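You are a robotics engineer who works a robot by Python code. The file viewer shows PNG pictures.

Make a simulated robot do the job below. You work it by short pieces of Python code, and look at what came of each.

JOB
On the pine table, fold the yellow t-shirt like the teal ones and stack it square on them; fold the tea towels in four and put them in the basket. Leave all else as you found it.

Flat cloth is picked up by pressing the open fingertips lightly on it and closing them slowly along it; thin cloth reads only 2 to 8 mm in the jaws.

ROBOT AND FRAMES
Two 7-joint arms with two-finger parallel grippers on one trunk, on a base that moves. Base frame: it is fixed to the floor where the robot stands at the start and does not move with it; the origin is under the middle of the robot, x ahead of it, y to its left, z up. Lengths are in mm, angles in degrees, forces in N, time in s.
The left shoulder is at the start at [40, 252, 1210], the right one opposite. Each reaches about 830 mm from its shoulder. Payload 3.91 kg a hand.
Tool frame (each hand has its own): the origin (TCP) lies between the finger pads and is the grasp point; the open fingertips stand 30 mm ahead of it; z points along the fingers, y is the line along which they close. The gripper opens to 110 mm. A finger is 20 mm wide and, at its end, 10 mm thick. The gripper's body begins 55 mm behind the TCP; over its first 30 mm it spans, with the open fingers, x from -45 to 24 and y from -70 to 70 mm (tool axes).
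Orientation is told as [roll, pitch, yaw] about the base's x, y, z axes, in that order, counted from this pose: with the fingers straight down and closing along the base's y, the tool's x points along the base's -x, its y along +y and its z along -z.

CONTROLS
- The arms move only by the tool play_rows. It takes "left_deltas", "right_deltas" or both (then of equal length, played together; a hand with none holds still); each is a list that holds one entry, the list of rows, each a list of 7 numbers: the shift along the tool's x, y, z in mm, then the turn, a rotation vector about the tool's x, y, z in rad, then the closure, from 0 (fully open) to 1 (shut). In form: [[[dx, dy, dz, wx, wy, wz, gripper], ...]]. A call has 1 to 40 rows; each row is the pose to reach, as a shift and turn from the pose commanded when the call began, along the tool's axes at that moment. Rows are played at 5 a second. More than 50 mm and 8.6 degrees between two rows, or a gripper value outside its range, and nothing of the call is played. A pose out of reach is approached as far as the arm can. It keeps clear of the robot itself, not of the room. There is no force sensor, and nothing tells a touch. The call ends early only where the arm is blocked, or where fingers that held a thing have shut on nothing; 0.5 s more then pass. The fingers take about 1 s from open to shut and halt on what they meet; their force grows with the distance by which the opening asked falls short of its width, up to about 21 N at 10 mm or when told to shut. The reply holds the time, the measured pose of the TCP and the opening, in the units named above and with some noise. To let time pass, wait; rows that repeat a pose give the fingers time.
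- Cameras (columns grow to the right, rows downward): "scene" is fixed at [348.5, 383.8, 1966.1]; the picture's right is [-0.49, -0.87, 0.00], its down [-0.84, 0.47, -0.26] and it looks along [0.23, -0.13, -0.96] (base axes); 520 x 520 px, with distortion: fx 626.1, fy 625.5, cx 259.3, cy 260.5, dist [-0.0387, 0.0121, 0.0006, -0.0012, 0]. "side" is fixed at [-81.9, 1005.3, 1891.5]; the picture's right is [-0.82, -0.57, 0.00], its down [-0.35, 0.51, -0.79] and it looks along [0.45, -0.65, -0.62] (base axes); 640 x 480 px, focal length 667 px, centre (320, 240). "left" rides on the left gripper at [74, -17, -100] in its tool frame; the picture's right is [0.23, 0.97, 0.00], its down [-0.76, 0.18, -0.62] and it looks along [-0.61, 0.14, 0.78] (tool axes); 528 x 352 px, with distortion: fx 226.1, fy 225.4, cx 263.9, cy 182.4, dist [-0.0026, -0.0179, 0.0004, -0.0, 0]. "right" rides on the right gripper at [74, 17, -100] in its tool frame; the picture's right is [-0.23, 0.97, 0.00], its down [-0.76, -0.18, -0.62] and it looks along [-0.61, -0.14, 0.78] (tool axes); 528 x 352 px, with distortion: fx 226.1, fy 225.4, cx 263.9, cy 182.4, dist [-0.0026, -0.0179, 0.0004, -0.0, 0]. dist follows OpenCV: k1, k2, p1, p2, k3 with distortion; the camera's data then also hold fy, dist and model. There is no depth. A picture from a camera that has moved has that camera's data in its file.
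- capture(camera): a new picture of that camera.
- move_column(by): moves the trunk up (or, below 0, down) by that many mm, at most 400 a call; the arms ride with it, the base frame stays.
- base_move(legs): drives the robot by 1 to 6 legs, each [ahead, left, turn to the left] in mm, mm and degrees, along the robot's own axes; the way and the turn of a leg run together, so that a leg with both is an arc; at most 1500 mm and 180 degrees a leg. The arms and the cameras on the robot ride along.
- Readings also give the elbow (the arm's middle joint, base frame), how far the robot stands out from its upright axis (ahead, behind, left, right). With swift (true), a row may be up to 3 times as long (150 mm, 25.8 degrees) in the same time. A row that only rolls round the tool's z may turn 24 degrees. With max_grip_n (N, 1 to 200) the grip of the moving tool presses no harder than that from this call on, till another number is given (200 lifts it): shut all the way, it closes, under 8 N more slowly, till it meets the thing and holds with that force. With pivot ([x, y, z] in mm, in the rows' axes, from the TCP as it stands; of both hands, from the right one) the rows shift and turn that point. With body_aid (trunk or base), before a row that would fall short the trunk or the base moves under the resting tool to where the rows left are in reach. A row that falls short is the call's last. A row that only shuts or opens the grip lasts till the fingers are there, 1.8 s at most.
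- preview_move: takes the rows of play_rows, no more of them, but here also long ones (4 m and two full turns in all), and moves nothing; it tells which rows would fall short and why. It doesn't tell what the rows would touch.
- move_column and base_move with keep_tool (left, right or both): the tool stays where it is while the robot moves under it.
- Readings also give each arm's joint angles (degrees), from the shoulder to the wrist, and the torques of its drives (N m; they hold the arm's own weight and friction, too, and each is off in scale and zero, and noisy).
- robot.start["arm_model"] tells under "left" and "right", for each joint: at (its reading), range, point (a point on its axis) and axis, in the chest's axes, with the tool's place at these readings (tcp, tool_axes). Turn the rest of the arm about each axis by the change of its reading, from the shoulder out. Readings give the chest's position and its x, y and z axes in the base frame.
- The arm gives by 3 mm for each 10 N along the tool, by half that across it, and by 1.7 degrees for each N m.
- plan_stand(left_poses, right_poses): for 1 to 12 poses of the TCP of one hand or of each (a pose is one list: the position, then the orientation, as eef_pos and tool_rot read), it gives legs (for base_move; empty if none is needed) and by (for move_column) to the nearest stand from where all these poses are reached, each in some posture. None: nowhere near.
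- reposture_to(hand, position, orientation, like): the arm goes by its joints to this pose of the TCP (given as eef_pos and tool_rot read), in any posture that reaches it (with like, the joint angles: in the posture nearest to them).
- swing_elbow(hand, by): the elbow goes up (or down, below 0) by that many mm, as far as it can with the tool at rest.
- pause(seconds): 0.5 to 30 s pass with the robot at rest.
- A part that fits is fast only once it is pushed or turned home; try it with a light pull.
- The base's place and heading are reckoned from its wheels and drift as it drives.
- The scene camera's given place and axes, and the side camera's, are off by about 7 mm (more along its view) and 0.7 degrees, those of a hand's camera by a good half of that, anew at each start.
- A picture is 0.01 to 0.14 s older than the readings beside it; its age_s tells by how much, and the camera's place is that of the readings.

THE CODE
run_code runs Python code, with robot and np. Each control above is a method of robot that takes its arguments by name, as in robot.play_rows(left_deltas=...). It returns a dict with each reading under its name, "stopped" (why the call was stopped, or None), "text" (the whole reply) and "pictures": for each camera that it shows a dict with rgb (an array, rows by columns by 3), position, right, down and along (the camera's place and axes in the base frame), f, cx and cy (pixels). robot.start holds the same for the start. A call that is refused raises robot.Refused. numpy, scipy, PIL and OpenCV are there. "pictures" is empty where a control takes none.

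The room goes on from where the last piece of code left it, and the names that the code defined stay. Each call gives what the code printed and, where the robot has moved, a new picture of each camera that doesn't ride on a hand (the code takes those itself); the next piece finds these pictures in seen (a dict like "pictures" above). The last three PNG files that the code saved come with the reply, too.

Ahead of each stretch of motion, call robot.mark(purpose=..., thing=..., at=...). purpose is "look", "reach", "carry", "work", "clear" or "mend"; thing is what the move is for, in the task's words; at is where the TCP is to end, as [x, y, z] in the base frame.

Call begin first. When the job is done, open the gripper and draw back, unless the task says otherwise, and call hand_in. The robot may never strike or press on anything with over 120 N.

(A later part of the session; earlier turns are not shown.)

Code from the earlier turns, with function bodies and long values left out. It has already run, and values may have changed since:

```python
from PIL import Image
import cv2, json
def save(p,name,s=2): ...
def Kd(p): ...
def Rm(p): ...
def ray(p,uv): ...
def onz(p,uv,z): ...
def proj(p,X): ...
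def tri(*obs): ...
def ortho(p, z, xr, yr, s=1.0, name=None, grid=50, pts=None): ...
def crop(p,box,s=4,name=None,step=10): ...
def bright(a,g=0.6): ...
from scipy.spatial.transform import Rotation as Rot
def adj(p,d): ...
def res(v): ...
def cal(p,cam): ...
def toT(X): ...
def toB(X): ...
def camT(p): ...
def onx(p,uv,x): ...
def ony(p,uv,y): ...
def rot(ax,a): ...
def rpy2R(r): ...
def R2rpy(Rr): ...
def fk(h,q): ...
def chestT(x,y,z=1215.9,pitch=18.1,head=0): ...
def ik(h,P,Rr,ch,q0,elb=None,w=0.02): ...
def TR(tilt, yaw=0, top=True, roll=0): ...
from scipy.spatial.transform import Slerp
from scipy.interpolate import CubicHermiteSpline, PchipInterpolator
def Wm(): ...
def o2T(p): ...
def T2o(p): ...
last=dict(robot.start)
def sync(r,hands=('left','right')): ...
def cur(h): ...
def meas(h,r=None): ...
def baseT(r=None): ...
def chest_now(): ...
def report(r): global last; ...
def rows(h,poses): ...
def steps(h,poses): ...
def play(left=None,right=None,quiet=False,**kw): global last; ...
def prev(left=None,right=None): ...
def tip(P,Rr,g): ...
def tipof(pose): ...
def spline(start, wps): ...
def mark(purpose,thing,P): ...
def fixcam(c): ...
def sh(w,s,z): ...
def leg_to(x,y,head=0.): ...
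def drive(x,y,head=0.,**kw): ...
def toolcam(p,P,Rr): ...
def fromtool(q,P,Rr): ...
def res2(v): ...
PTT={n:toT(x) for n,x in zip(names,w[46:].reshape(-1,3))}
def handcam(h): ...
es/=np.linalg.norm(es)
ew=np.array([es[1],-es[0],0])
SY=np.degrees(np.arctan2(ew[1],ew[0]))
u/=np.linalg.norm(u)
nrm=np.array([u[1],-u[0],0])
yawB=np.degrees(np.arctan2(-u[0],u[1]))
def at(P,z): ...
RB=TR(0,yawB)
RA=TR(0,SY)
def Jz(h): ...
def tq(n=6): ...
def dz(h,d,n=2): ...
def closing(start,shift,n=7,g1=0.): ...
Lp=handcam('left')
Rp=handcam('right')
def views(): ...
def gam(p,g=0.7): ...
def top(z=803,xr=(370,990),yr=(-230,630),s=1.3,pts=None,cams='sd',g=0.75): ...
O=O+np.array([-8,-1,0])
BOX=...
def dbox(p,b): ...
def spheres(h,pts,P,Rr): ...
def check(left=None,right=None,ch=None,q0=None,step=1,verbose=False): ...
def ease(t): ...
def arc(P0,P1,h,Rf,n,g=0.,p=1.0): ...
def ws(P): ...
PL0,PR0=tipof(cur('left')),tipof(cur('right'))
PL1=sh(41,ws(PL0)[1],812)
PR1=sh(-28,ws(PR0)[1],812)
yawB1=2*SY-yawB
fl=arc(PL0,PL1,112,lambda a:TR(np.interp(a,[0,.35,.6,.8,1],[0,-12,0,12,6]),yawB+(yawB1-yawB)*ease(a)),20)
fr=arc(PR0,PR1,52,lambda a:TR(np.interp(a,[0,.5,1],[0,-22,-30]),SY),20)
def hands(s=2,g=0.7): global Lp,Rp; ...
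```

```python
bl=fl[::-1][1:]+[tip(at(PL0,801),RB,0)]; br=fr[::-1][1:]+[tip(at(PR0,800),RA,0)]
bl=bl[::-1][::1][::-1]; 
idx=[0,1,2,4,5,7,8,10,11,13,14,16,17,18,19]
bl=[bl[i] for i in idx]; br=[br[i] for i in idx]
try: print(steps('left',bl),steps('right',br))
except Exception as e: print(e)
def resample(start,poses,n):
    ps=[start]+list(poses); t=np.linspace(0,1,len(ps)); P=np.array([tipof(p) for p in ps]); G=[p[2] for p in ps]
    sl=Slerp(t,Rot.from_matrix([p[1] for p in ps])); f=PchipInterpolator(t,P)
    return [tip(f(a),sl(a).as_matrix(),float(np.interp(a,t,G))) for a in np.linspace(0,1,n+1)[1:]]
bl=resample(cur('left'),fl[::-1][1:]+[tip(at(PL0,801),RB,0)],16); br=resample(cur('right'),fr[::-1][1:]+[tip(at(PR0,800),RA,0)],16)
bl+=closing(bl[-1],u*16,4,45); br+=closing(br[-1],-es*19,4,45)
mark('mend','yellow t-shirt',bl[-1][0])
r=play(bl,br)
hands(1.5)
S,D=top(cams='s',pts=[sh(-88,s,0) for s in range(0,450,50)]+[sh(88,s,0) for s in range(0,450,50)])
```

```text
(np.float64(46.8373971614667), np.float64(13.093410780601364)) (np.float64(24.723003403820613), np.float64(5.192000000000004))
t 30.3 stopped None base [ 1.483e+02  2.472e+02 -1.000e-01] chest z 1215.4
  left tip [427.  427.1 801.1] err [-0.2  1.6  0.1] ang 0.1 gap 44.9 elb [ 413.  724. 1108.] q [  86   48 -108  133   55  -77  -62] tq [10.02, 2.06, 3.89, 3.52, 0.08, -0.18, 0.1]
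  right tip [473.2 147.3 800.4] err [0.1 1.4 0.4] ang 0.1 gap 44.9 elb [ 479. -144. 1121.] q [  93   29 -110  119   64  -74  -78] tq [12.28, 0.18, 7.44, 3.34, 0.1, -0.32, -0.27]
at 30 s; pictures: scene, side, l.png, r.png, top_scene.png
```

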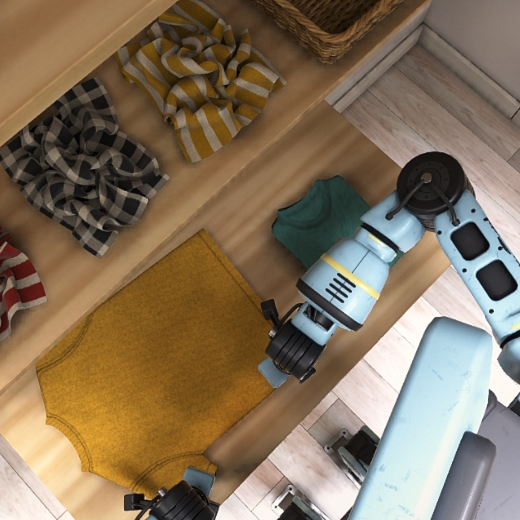

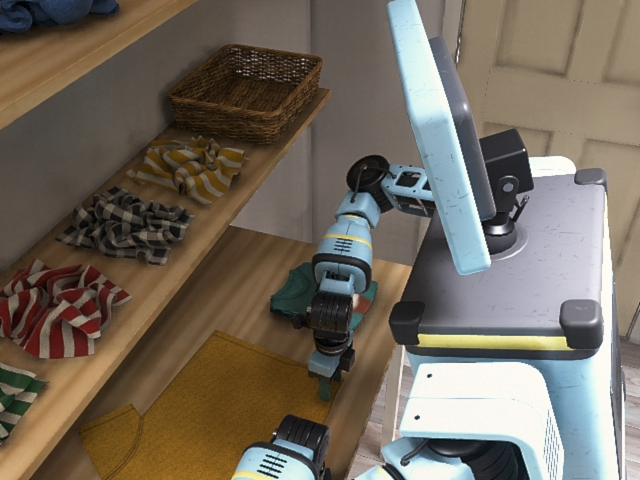

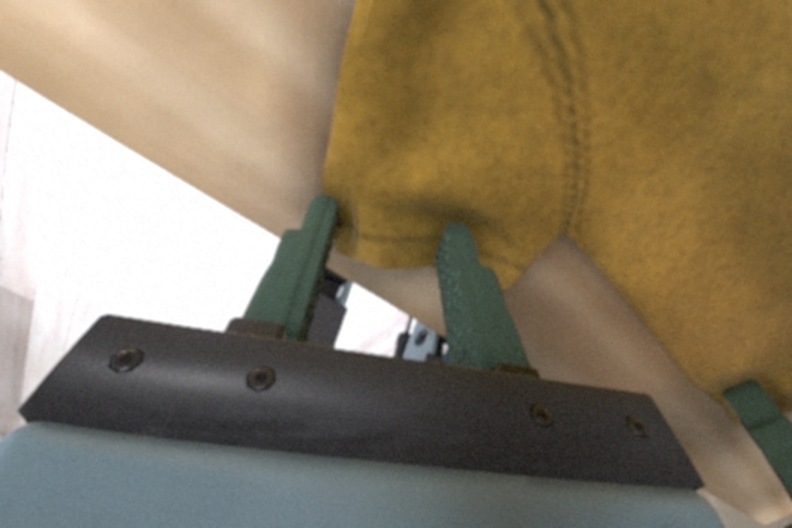

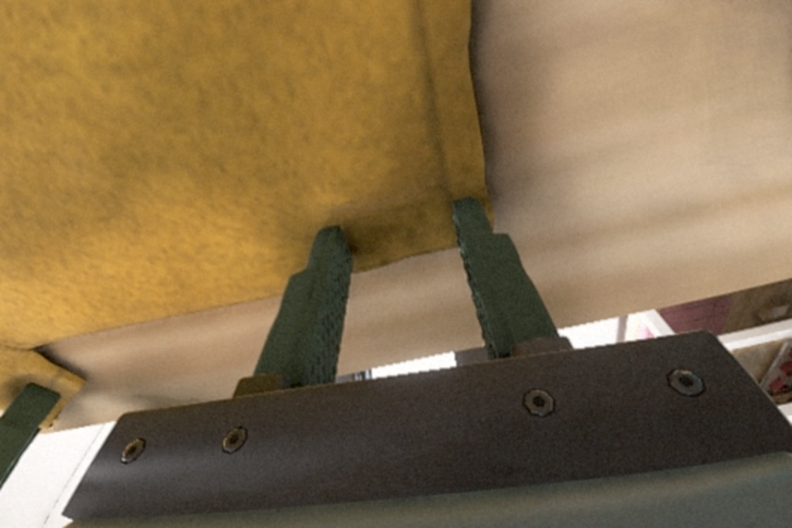

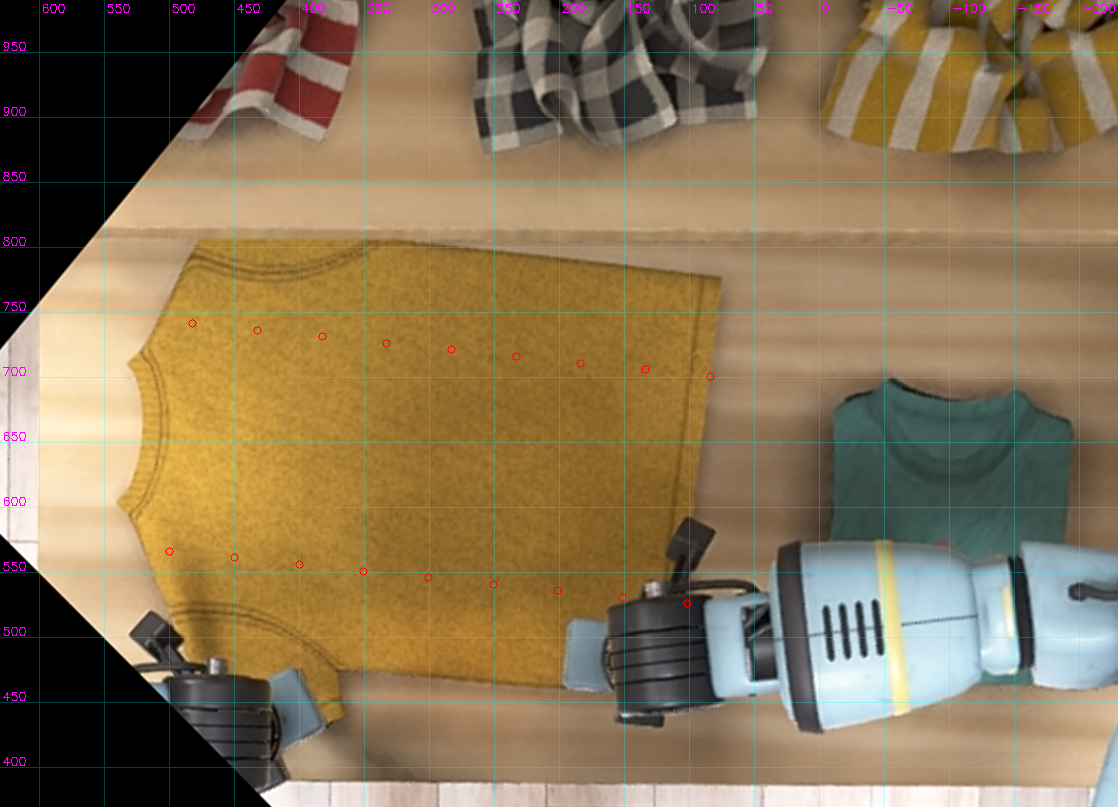

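```python
gB2=PTT['slNu']+np.array([-6,-1,0])-u*35+nrm*22; gA2=sh(-144,19,0)
RB2=TR(0,yawB+90); RA2=TR(0,SY-90)
l0,r0=cur('left'),cur('right')
pl=spline(l0,[(0.6,tip(at(tipof(l0),822),TR(0,yawB+6),45)),(2.4,tip(at(gB2,820),RB2,30))])
pr=spline(r0,[(0.6,tip(at(tipof(r0),822),TR(0,SY-6),45)),(2.4,tip(at(gA2,820),RA2,30))])
check(pl,pr,step=2)
mark('mend','yellow t-shirt',pl[-1][0])
print(steps('left',pl))
def limit(h,poses,mm=48,deg=8.3):
    s=steps(h,poses); return max(s[0]/mm,s[1]/deg)
def fit(left=None,right=None):
    # stretch in time just enough to keep the row limits
    P={h:p for h,p in(('left',left),('right',right)) if p is not None}
    n=max(len(p) for p in P.values())
    for h in P: P[h]=list(P[h])+[P[h][-1]]*(n-len(P[h]))
    Q=P;m=n
    while max(limit(h,Q[h]) for h in Q)>1:
        m+=1; Q={h:resample(cur(h),P[h],m) for h in P}
    return Q
r=play(**fit(pl,pr))
hands(1.5)
```

```text
left ikerr 0.0 {'shelf': (223, 'fore', 2), 'upper': (471, 'fore', 2), 'wall': (461, 'cam', 0), 'table': (83, 'body', 0)} qmin [  75.   48. -107.  134.   55.  -85.  -61.] qmax [ 87.  51. -93. 136.  58. -78.  22.]
right ikerr 0.0 {'shelf': (160, 'fore', 2), 'upper': (426, 'fore', 2), 'wall': (402, 'cam', 0), 'table': (83, 'body', 0)} qmin [  84.   29. -110.  120.   62.  -84.  -77.] qmax [ 95.  36. -97. 123.  66. -74.   6.]
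arm-arm (115, 'body', 'body', 0)
(np.float64(10.111111111111086), np.float64(9.838884688798762))
t 34.2 stopped None base [ 1.483e+02  2.472e+02 -1.000e-01] chest z 1215.6
  left tip [427.4 434.5 819.4] err [ 0.2  1.6 -0.6] ang 0.1 gap 29.9 elb [ 383.  737. 1083.] q [ 75  51 -93 135  55 -85  22] tq [9.87, 2.92, 4.86, 3.85, 0.07, 0.06, 0.08]
  right tip [472.2 127.6 820.2] err [-0.   1.4  0.2] ang 0.1 gap 30.6 elb [ 447. -177. 1087.] q [ 84  35 -97 123  62 -84   6] tq [11.69, 1.4, 8.22, 4.5, -0.04, -0.19, -0.27]
at 34 s; pictures: scene, side, l.png, r.png
```

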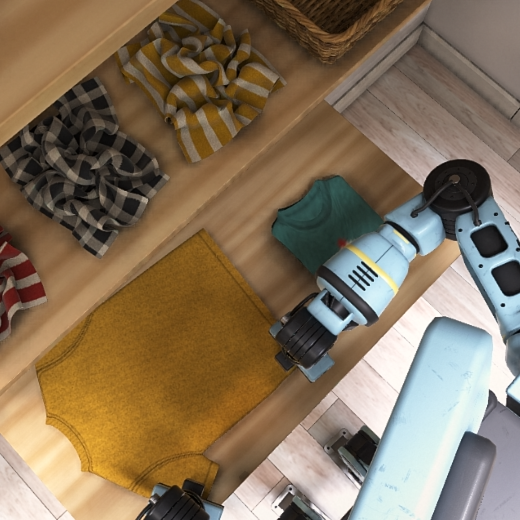

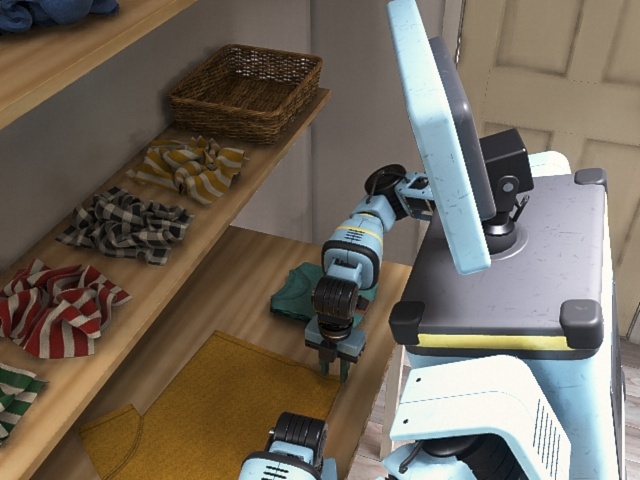

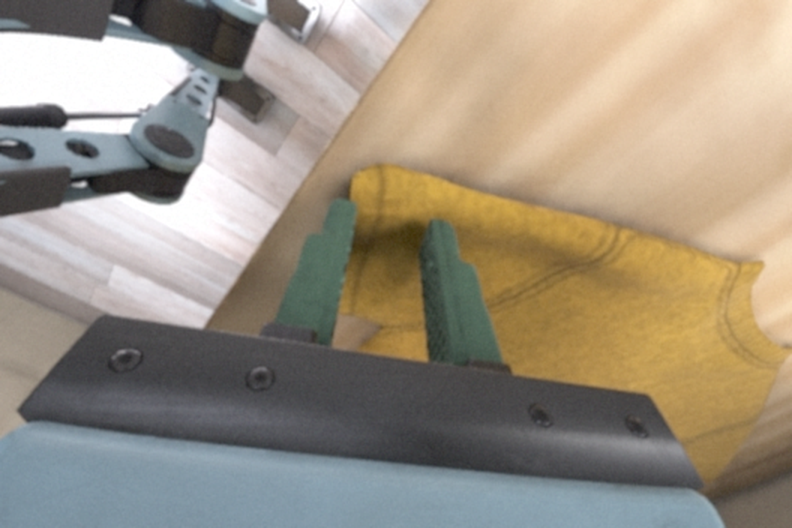

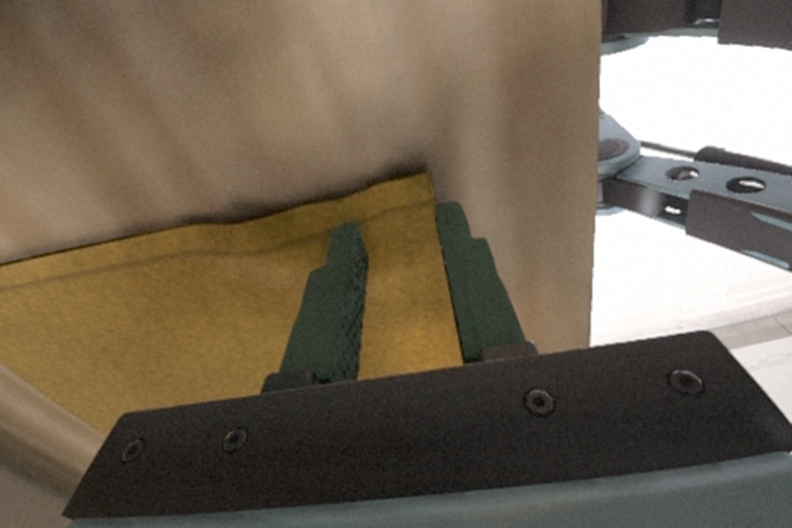

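```python
def foot(p,poses,name,s=3,box=None,g=0.7,extra=None):
    im=cv2.resize(bright(p['rgb'],g),None,fx=s,fy=s,interpolation=cv2.INTER_CUBIC)
    for P,Rr,gp in poses:
        for sy in(-1,1):
            q=[P+Rr@np.array([x,sy*(gp/2+y),30]) for x,y in((-10,0),(10,0),(10,10),(-10,10))]
            uv=(proj(p,q)+.5)*s; cv2.polylines(im,[uv.astype(np.int32)],True,(255,0,0),1,cv2.LINE_AA)
    if extra is not None:
        for uv in (proj(p,extra)+.5)*s: cv2.circle(im,(int(uv[0]),int(uv[1])),3,(0,0,255),-1)
    if box: im=im[box[1]*s:box[3]*s,box[0]*s:box[2]*s]
    Image.fromarray(im).save(name)
print('hem corner',onz(Rp,(287,114),803).round(1),ws(onz(Rp,(287,114),803)),ws(onz(Rp,(308,240),803)))
e1,e2=onz(Lp,(233.5,118),803),onz(Lp,(227,208),803); print('cuff',e1.round(1),e2.round(1),(e1-gB2)@nrm,(e2-gB2)@nrm,(e1-gB2)@u)
foot(Lp,[tip(at(gB2,802),RB2,30)],'l.png',4,(150,60,400,240)); foot(Rp,[tip(at(gA2,802),RA2,30)],'r.png',4,(150,60,400,240))
```

```text
hem corner [452.8 112.4 803. ] (-161.9, 3.3) (-161.4, 138.2)
cuff [402.7 437.  803. ] [445.7 361.4 803. ] -20.474919444941854 -14.223009202944212 14.160480644225315
at 34 s; pictures: l.png, r.png
```

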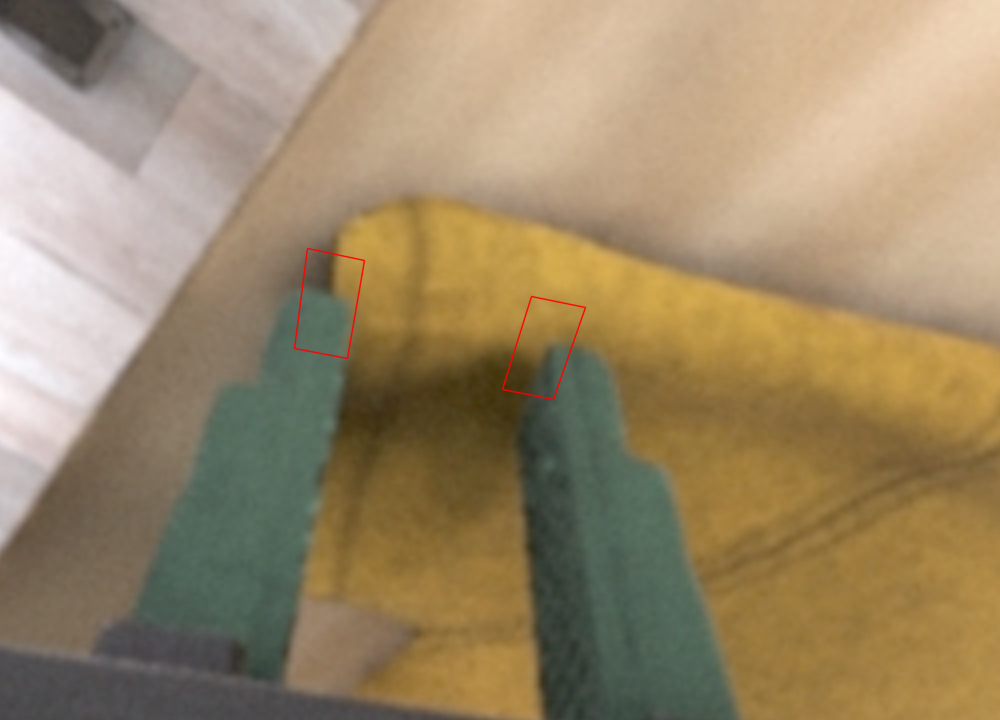

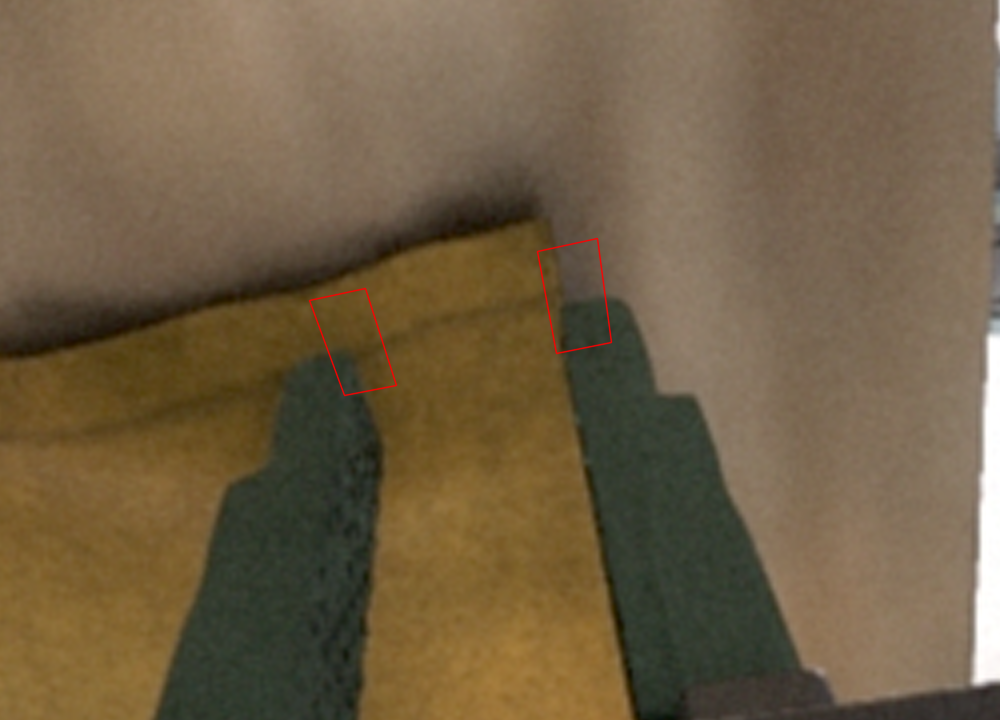

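```python
gB3=gB2-u*9+nrm*3; gA3=sh(-140,21,0)
pl=spline(cur('left'),[(0.5,tip(at(gB3,810),RB2,30)),(0.7,tip(at(gB3,799),RB2,30))])
pr=spline(cur('right'),[(0.5,tip(at(gA3,810),RA2,30)),(0.7,tip(at(gA3,798),RA2,30))])
pl+=[pl[-1]]+closing(pl[-1],nrm*12,6); pr+=[pr[-1]]+closing(pr[-1],ew*12,6)
mark('reach','yellow t-shirt',pl[-1][0])
r=play(pl,pr); hands(1.5)
```

```text
t 37.4 stopped None base [ 1.483e+02  2.472e+02 -1.000e-01] chest z 1215.5
  left tip [444.1 432.4 801.2] err [-0.5  1.3  2.2] ang 0.4 gap 3.4 elb [ 386.  732. 1076.] q [ 74  50 -93 130  55 -83  19] tq [9.67, 3.81, 3.75, 2.8, -0.22, -0.15, 0.12]
  right tip [487.8 128.1 799.9] err [-0.5  1.5  1.9] ang 0.2 gap 6.5 elb [ 448. -172. 1083.] q [ 83  34 -98 118  61 -81   3] tq [11.38, 1.7, 7.02, 3.01, -0.31, -0.18, -0.29]
at 37 s; pictures: scene, side, l.png, r.png
```

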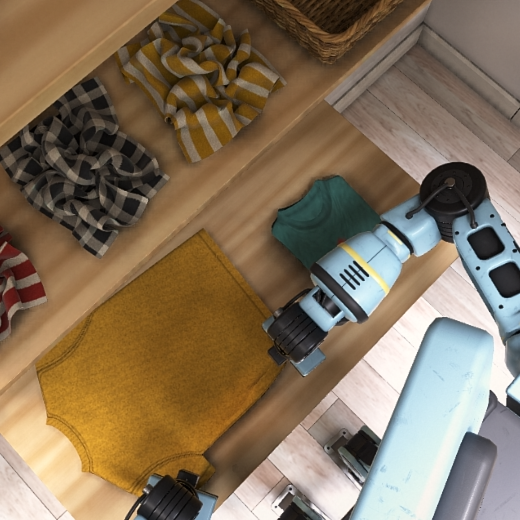

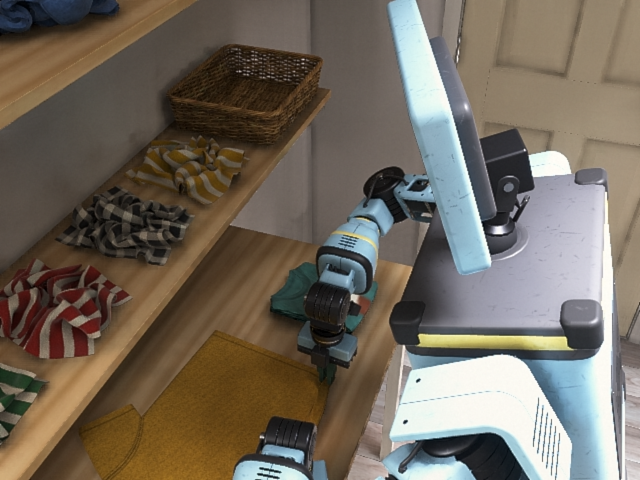

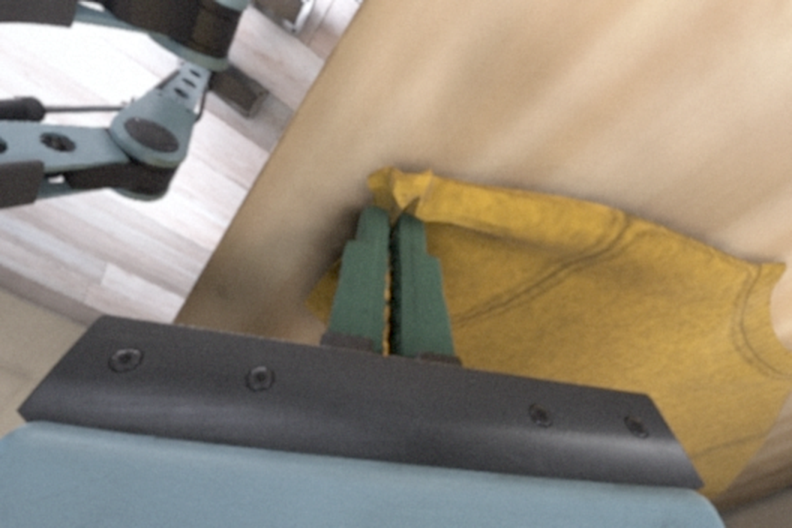

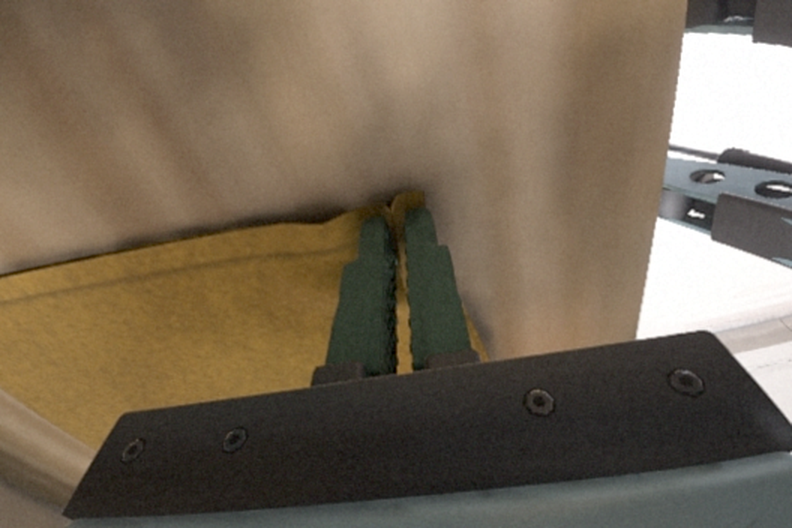

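```python
def rax(ax,deg): return Rot.from_rotvec(np.array(ax,float)/np.linalg.norm(ax)*np.radians(deg)).as_matrix()
PL0,PR0=tipof(cur('left')),tipof(cur('right')); print(ws(PL0),ws(PR0))
WF=88
PL1=sh(-2*WF-ws(PL0)[0]-6,ws(PL0)[1],811); PR1=sh(-2*WF-ws(PR0)[0]-3,ws(PR0)[1],811)
print(ws(PL1),ws(PR1))
fl=arc(PL0,PL1,102,lambda a:rax(es,np.interp(a,[0,.35,.6,.8,1],[0,10,4,2,18]))@TR(0,90+yawB+(yawB1-yawB)*ease(a)),20)
fr=arc(PR0,PR1,34,lambda a:rax(es,np.interp(a,[0,.5,1],[0,22,35]))@TR(0,SY-90),20)
check(fl,fr); prev(fl,fr)
crop(gam(Lp)['rgb'],(180,70,528,260),4,'l.png');
```

```text
(-202.1, 319.8) (-128.0, 21.0)
(20.1, 319.8) (-51.0, 21.0)
left ikerr 0.0 {'shelf': (4, 'wrist', 15), 'upper': (395, 'wrist', 10), 'wall': (194, 'wrist', 19), 'table': (72, 'body', 19)} qmin [ 75.  20. -92.  60.  57. -93. -86.] qmax [ 92.  50. -84. 131.  86. -84.  19.]
right ikerr 0.0 {'shelf': (55, 'wrist', 12), 'upper': (455, 'fore', 11), 'wall': (237, 'wrist', 19), 'table': (41, 'body', 19)} qmin [ 83.  21. -98.  69.  63. -96. -36.] qmax [ 87.  35. -89. 118. 100. -81.   2.]
arm-arm (180, 'body', 'wrist', 15)
left rows 20 max step [21.2  6. ]
right rows 20 max step [9.  2.7]
every row is in reach
at 37 s; pictures: scene, side, l.png
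```

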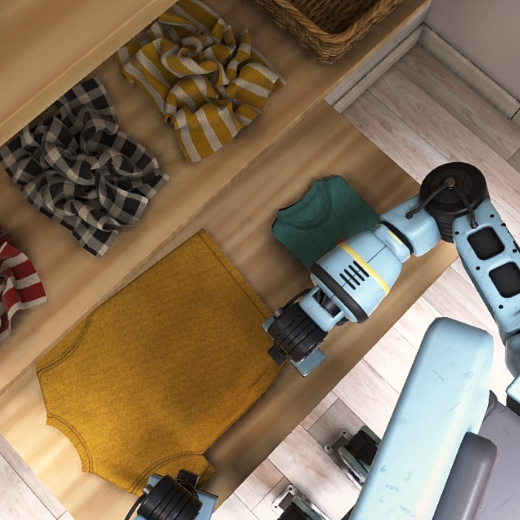

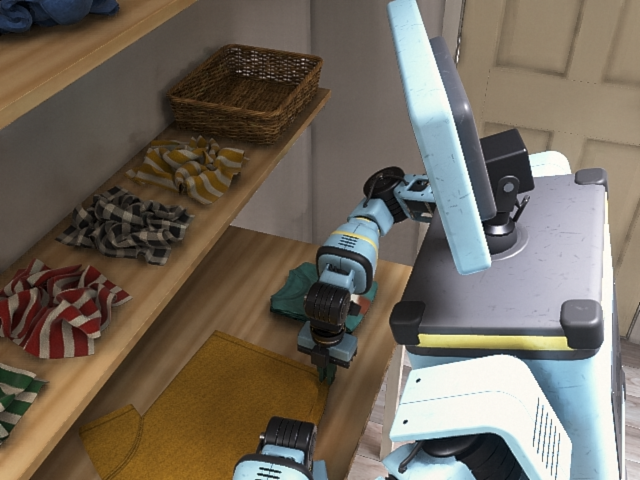

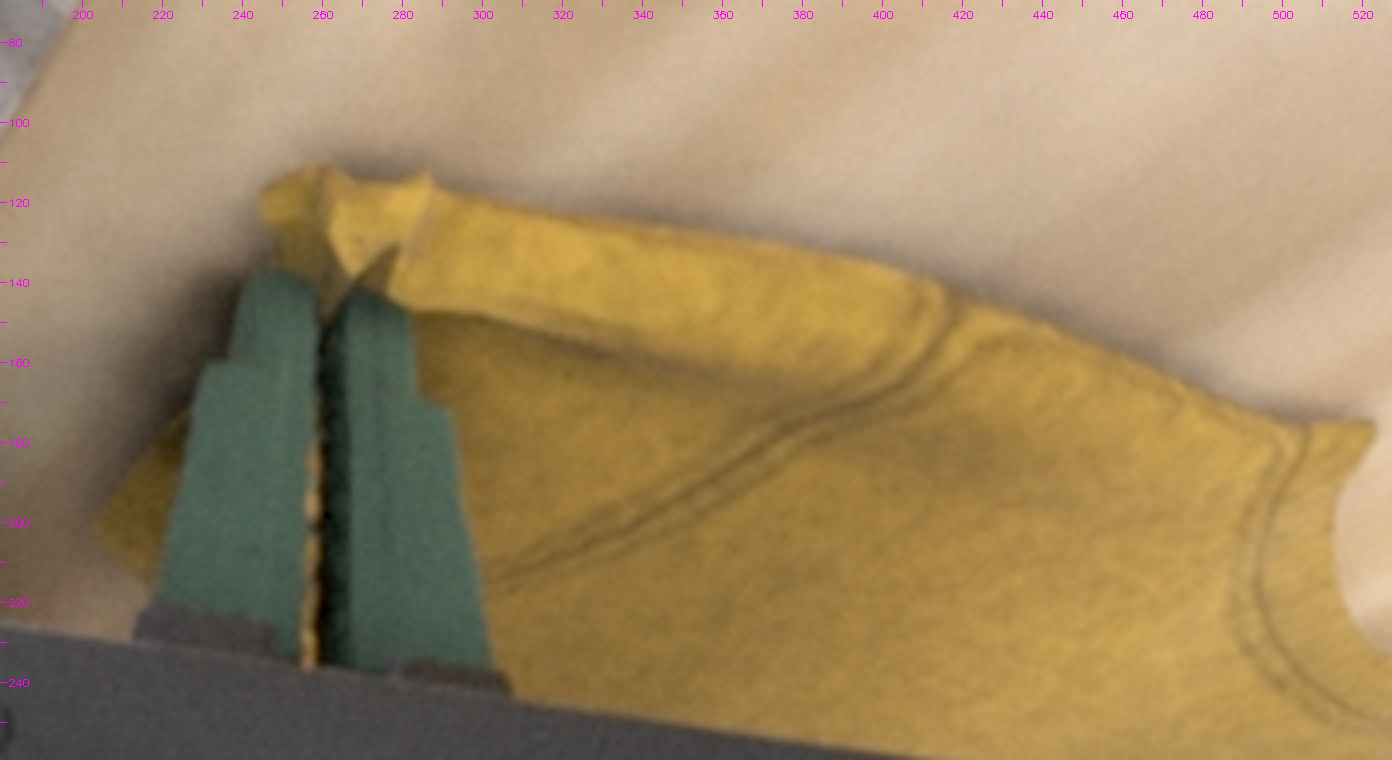

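```python
fl=arc(PL0,PL1,102,lambda a:rax(es,np.interp(a,[0,.35,.6,.8,1],[0,8,-2,-7,10]))@TR(0,90+yawB+(yawB1-yawB)*ease(a)),20)
check(fl,None)
mark('work','yellow t-shirt',fl[-1][0])
r=play(fl,fr); hands(1.5)
S,D=top(cams='s',pts=[sh(-88,s,0) for s in range(0,450,50)]+[sh(88,s,0) for s in range(0,450,50)])
```

```text
left ikerr 0.0 {'shelf': (20, 'wrist', 16), 'upper': (399, 'wrist', 10), 'wall': (223, 'wrist', 19), 'table': (80, 'body', 19)} qmin [ 75.  25. -92.  72.  56. -92. -80.] qmax [ 92.  50. -84. 131.  81. -81.  19.]
t 42.2 stopped None base [ 1.483e+02  2.472e+02 -1.000e-01] chest z 1215.9
  left tip [665.7 410.2 811. ] err [-0.1  1.3  0.1] ang 0.3 gap 3.1 elb [ 484.  611. 1102.] q [ 88  26 -89  72  81 -85 -79] tq [18.18, 0.33, 6.04, 1.74, 0.02, -0.09, 0.11]
  right tip [565.5 119.9 810.9] err [ 0.6  1.  -0.2] ang 0.1 gap 4.1 elb [ 481. -100. 1082.] q [ 85  21 -90  69 101 -95 -37] tq [17.04, 0.31, 8.01, 2.76, 0.57, -0.5, -0.28]
at 42 s; pictures: scene, side, l.png, r.png, top_scene.png
```

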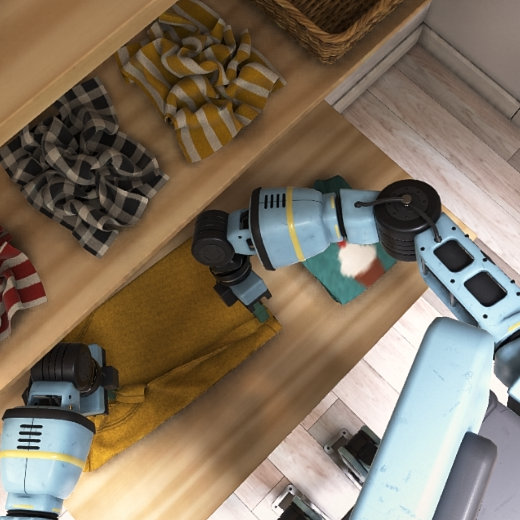

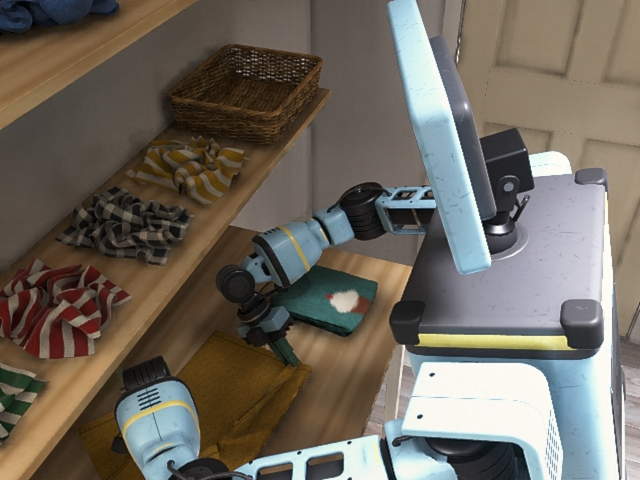

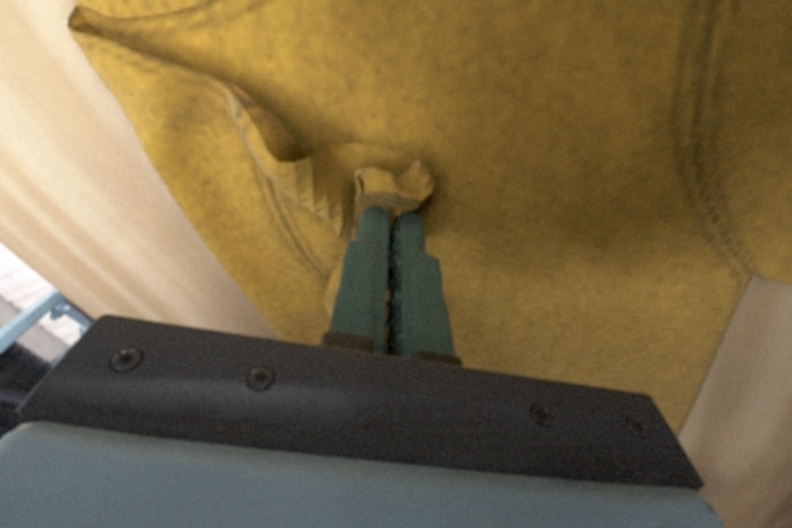

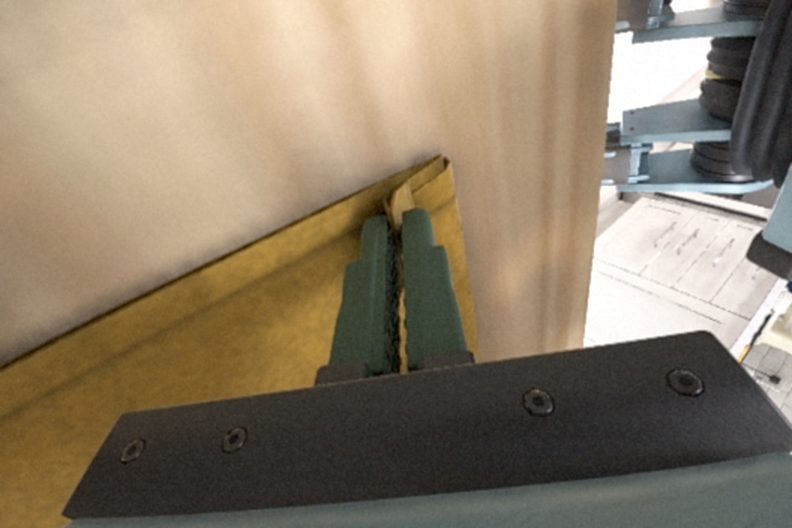

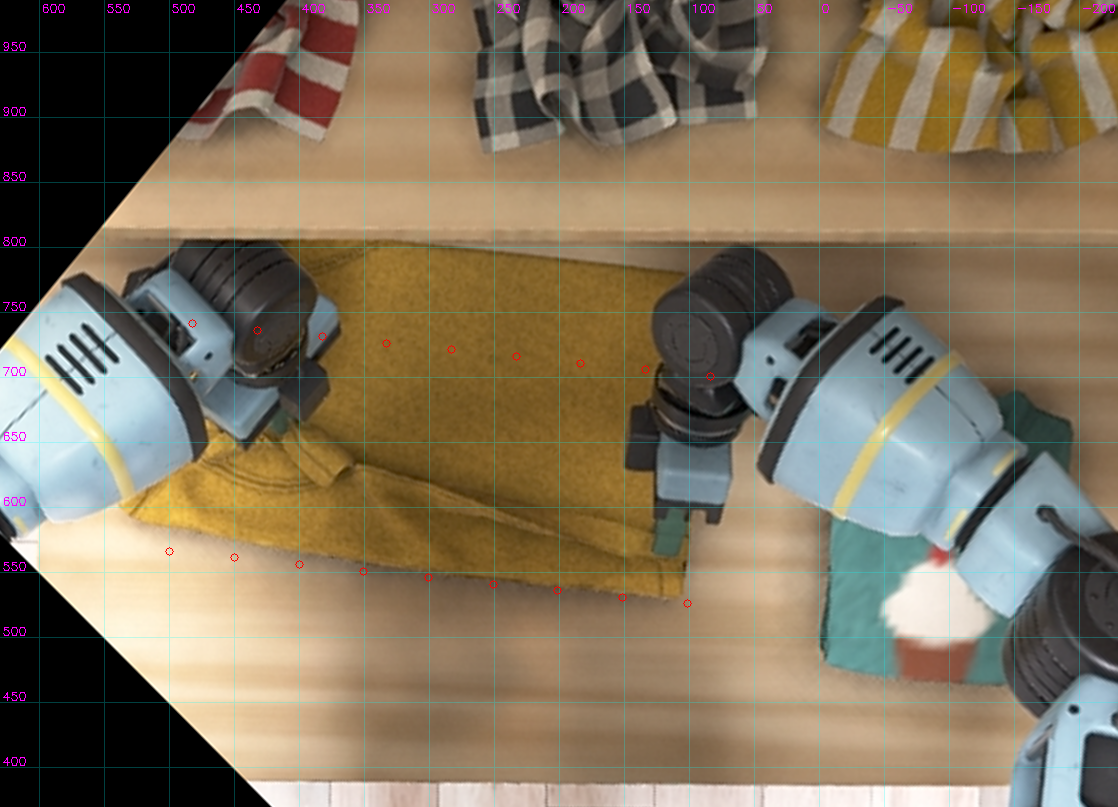

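```python
nrm1=rot('z',yawB1-yawB)@nrm
PLc,PRc=tipof(cur('left')),tipof(cur('right'))
RLend=TR(0,90+yawB1)
pl=spline(cur('left'),[(0.8,tip(PLc+nrm1*14,rax(es,2)@RLend,24)),(0.8,tip(PLc+nrm1*46+[0,0,1],rax(es,-8)@RLend,24)),(0.8,tip(PLc+nrm1*58+[0,0,32],rax(es,-22)@RLend,30))])
pr=spline(cur('right'),[(0.8,tip(PRc+ew*14,rax(es,25)@RA2,24)),(0.8,tip(PRc+ew*44,rax(es,10)@RA2,24)),(0.8,tip(PRc+ew*62+[0,0,32],rax(es,-5)@RA2,30))])
check(pl,pr)
mark('clear','yellow t-shirt',pl[-1][0])
r=play(pl,pr); hands(1.5)
S,D=top(cams='s',pts=[sh(-88,s,0) for s in range(0,450,50)]+[sh(88,s,0) for s in range(0,450,50)])
```

```text
left ikerr 0.0 {'shelf': (40, 'fore', 0), 'upper': (446, 'fore', 0), 'wall': (225, 'wrist', 0), 'table': (81, 'body', 0)} qmin [ 88.  25. -90.  73.  52. -84. -79.] qmax [ 88.  31. -89.  93.  81. -70. -58.]
right ikerr 0.0 {'shelf': (58, 'wrist', 9), 'upper': (435, 'fore', 11), 'wall': (238, 'wrist', 0), 'table': (43, 'body', 0)} qmin [ 85.  22. -94.  70.  69. -95. -36.] qmax [ 91.  31. -90.  99. 100. -79. -14.]
arm-arm (151, 'body', 'body', 11)
t 45.0 stopped None base [ 1.483e+02  2.472e+02 -1.000e-01] chest z 1215.6
  left tip [712.1 374.8 843.3] err [0.1 0.8 0.3] ang 0.2 gap 29.9 elb [ 474.  642. 1110.] q [ 89  31 -91  93  53 -69 -57] tq [17.55, 1.0, 7.34, 1.96, -0.25, 0.11, 0.04]
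  right tip [626.8 114.5 843.8] err [0.3 1.8 0.8] ang 0.3 gap 30.3 elb [ 474. -155. 1125.] q [ 92  31 -94  99  70 -78 -14] tq [15.97, 0.25, 9.41, 2.35, 0.04, -0.23, -0.35]
at 46 s; pictures: scene, side, l.png, r.png, top_scene.png
```

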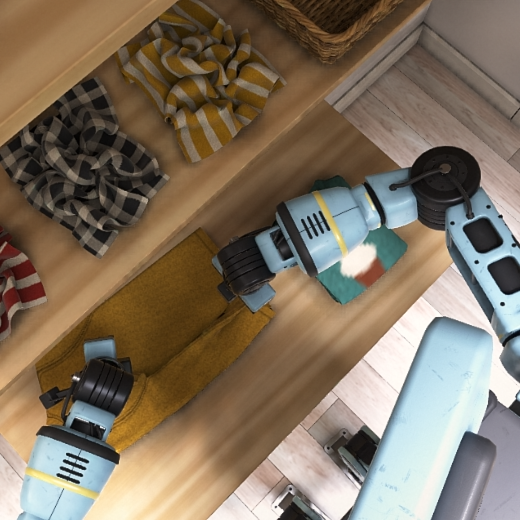

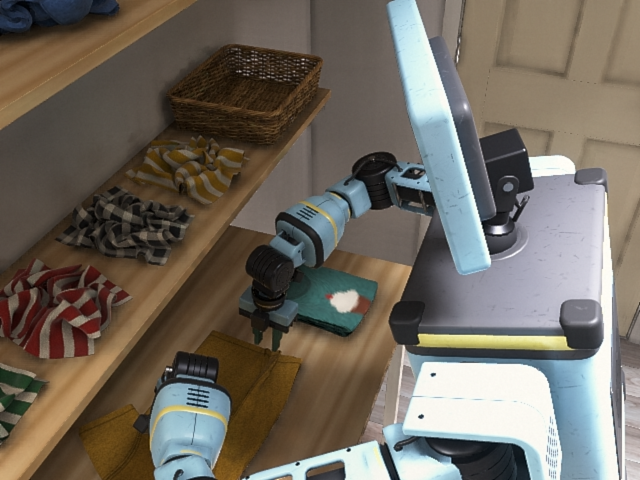

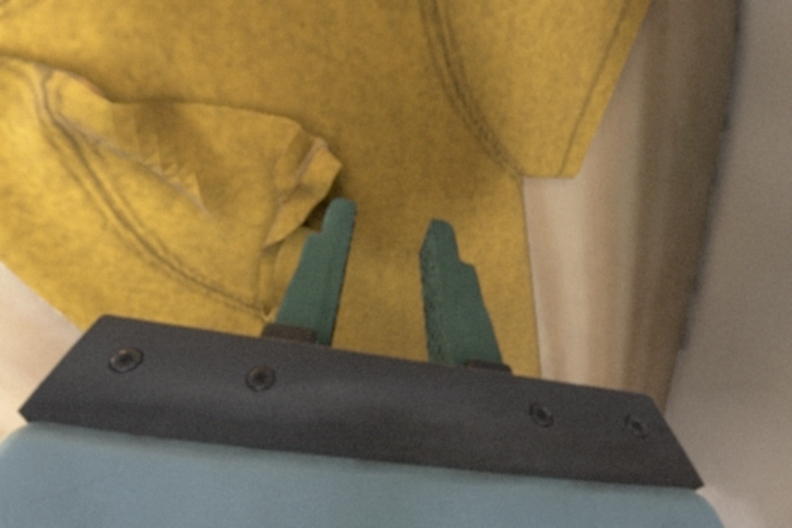

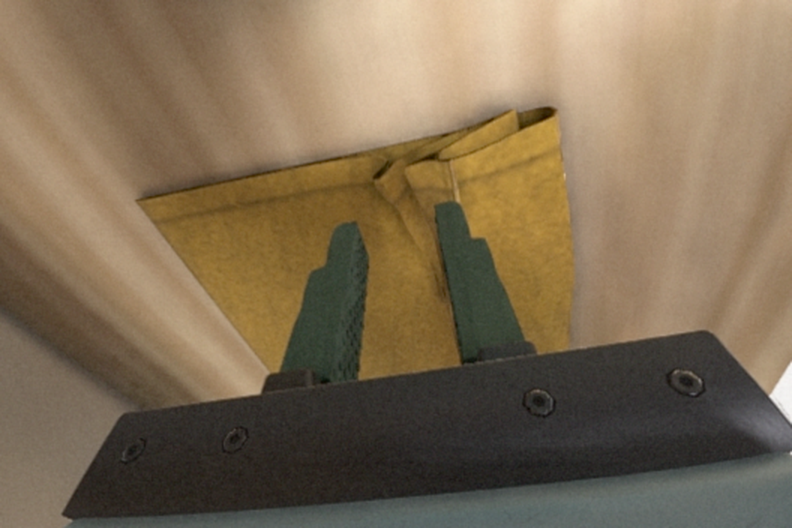

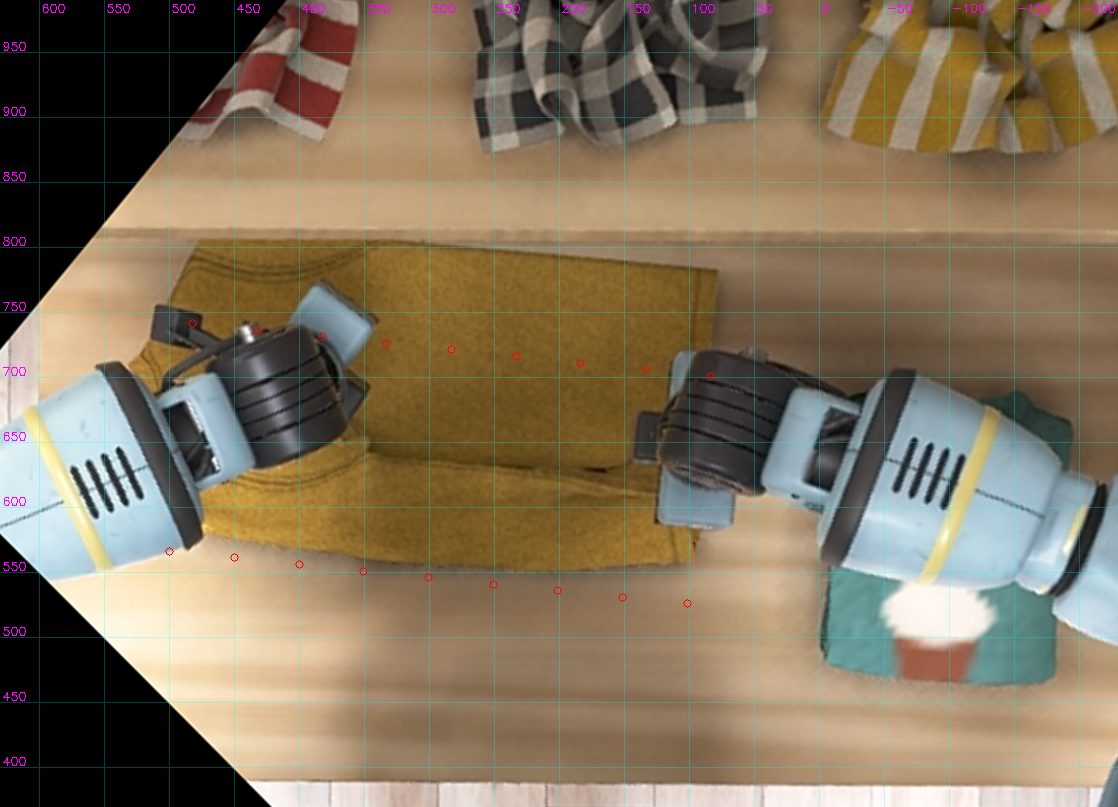

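```python
crop(gam(Rp,0.6)['rgb'],(200,50,420,230),6,'r.png')
crop(gam(Lp,0.9)['rgb'],(0,0,300,240),4,'l.png')
ortho(gam(Rp,0.6),806,(520,800),(50,330),3.5,'ro.png',grid=20,pts=[sh(-88,s,0) for s in range(0,450,50)]+[sh(88,s,0) for s in range(0,450,50)]);
```

```text
at 46 s; pictures: r.png, l.png, ro.png
```

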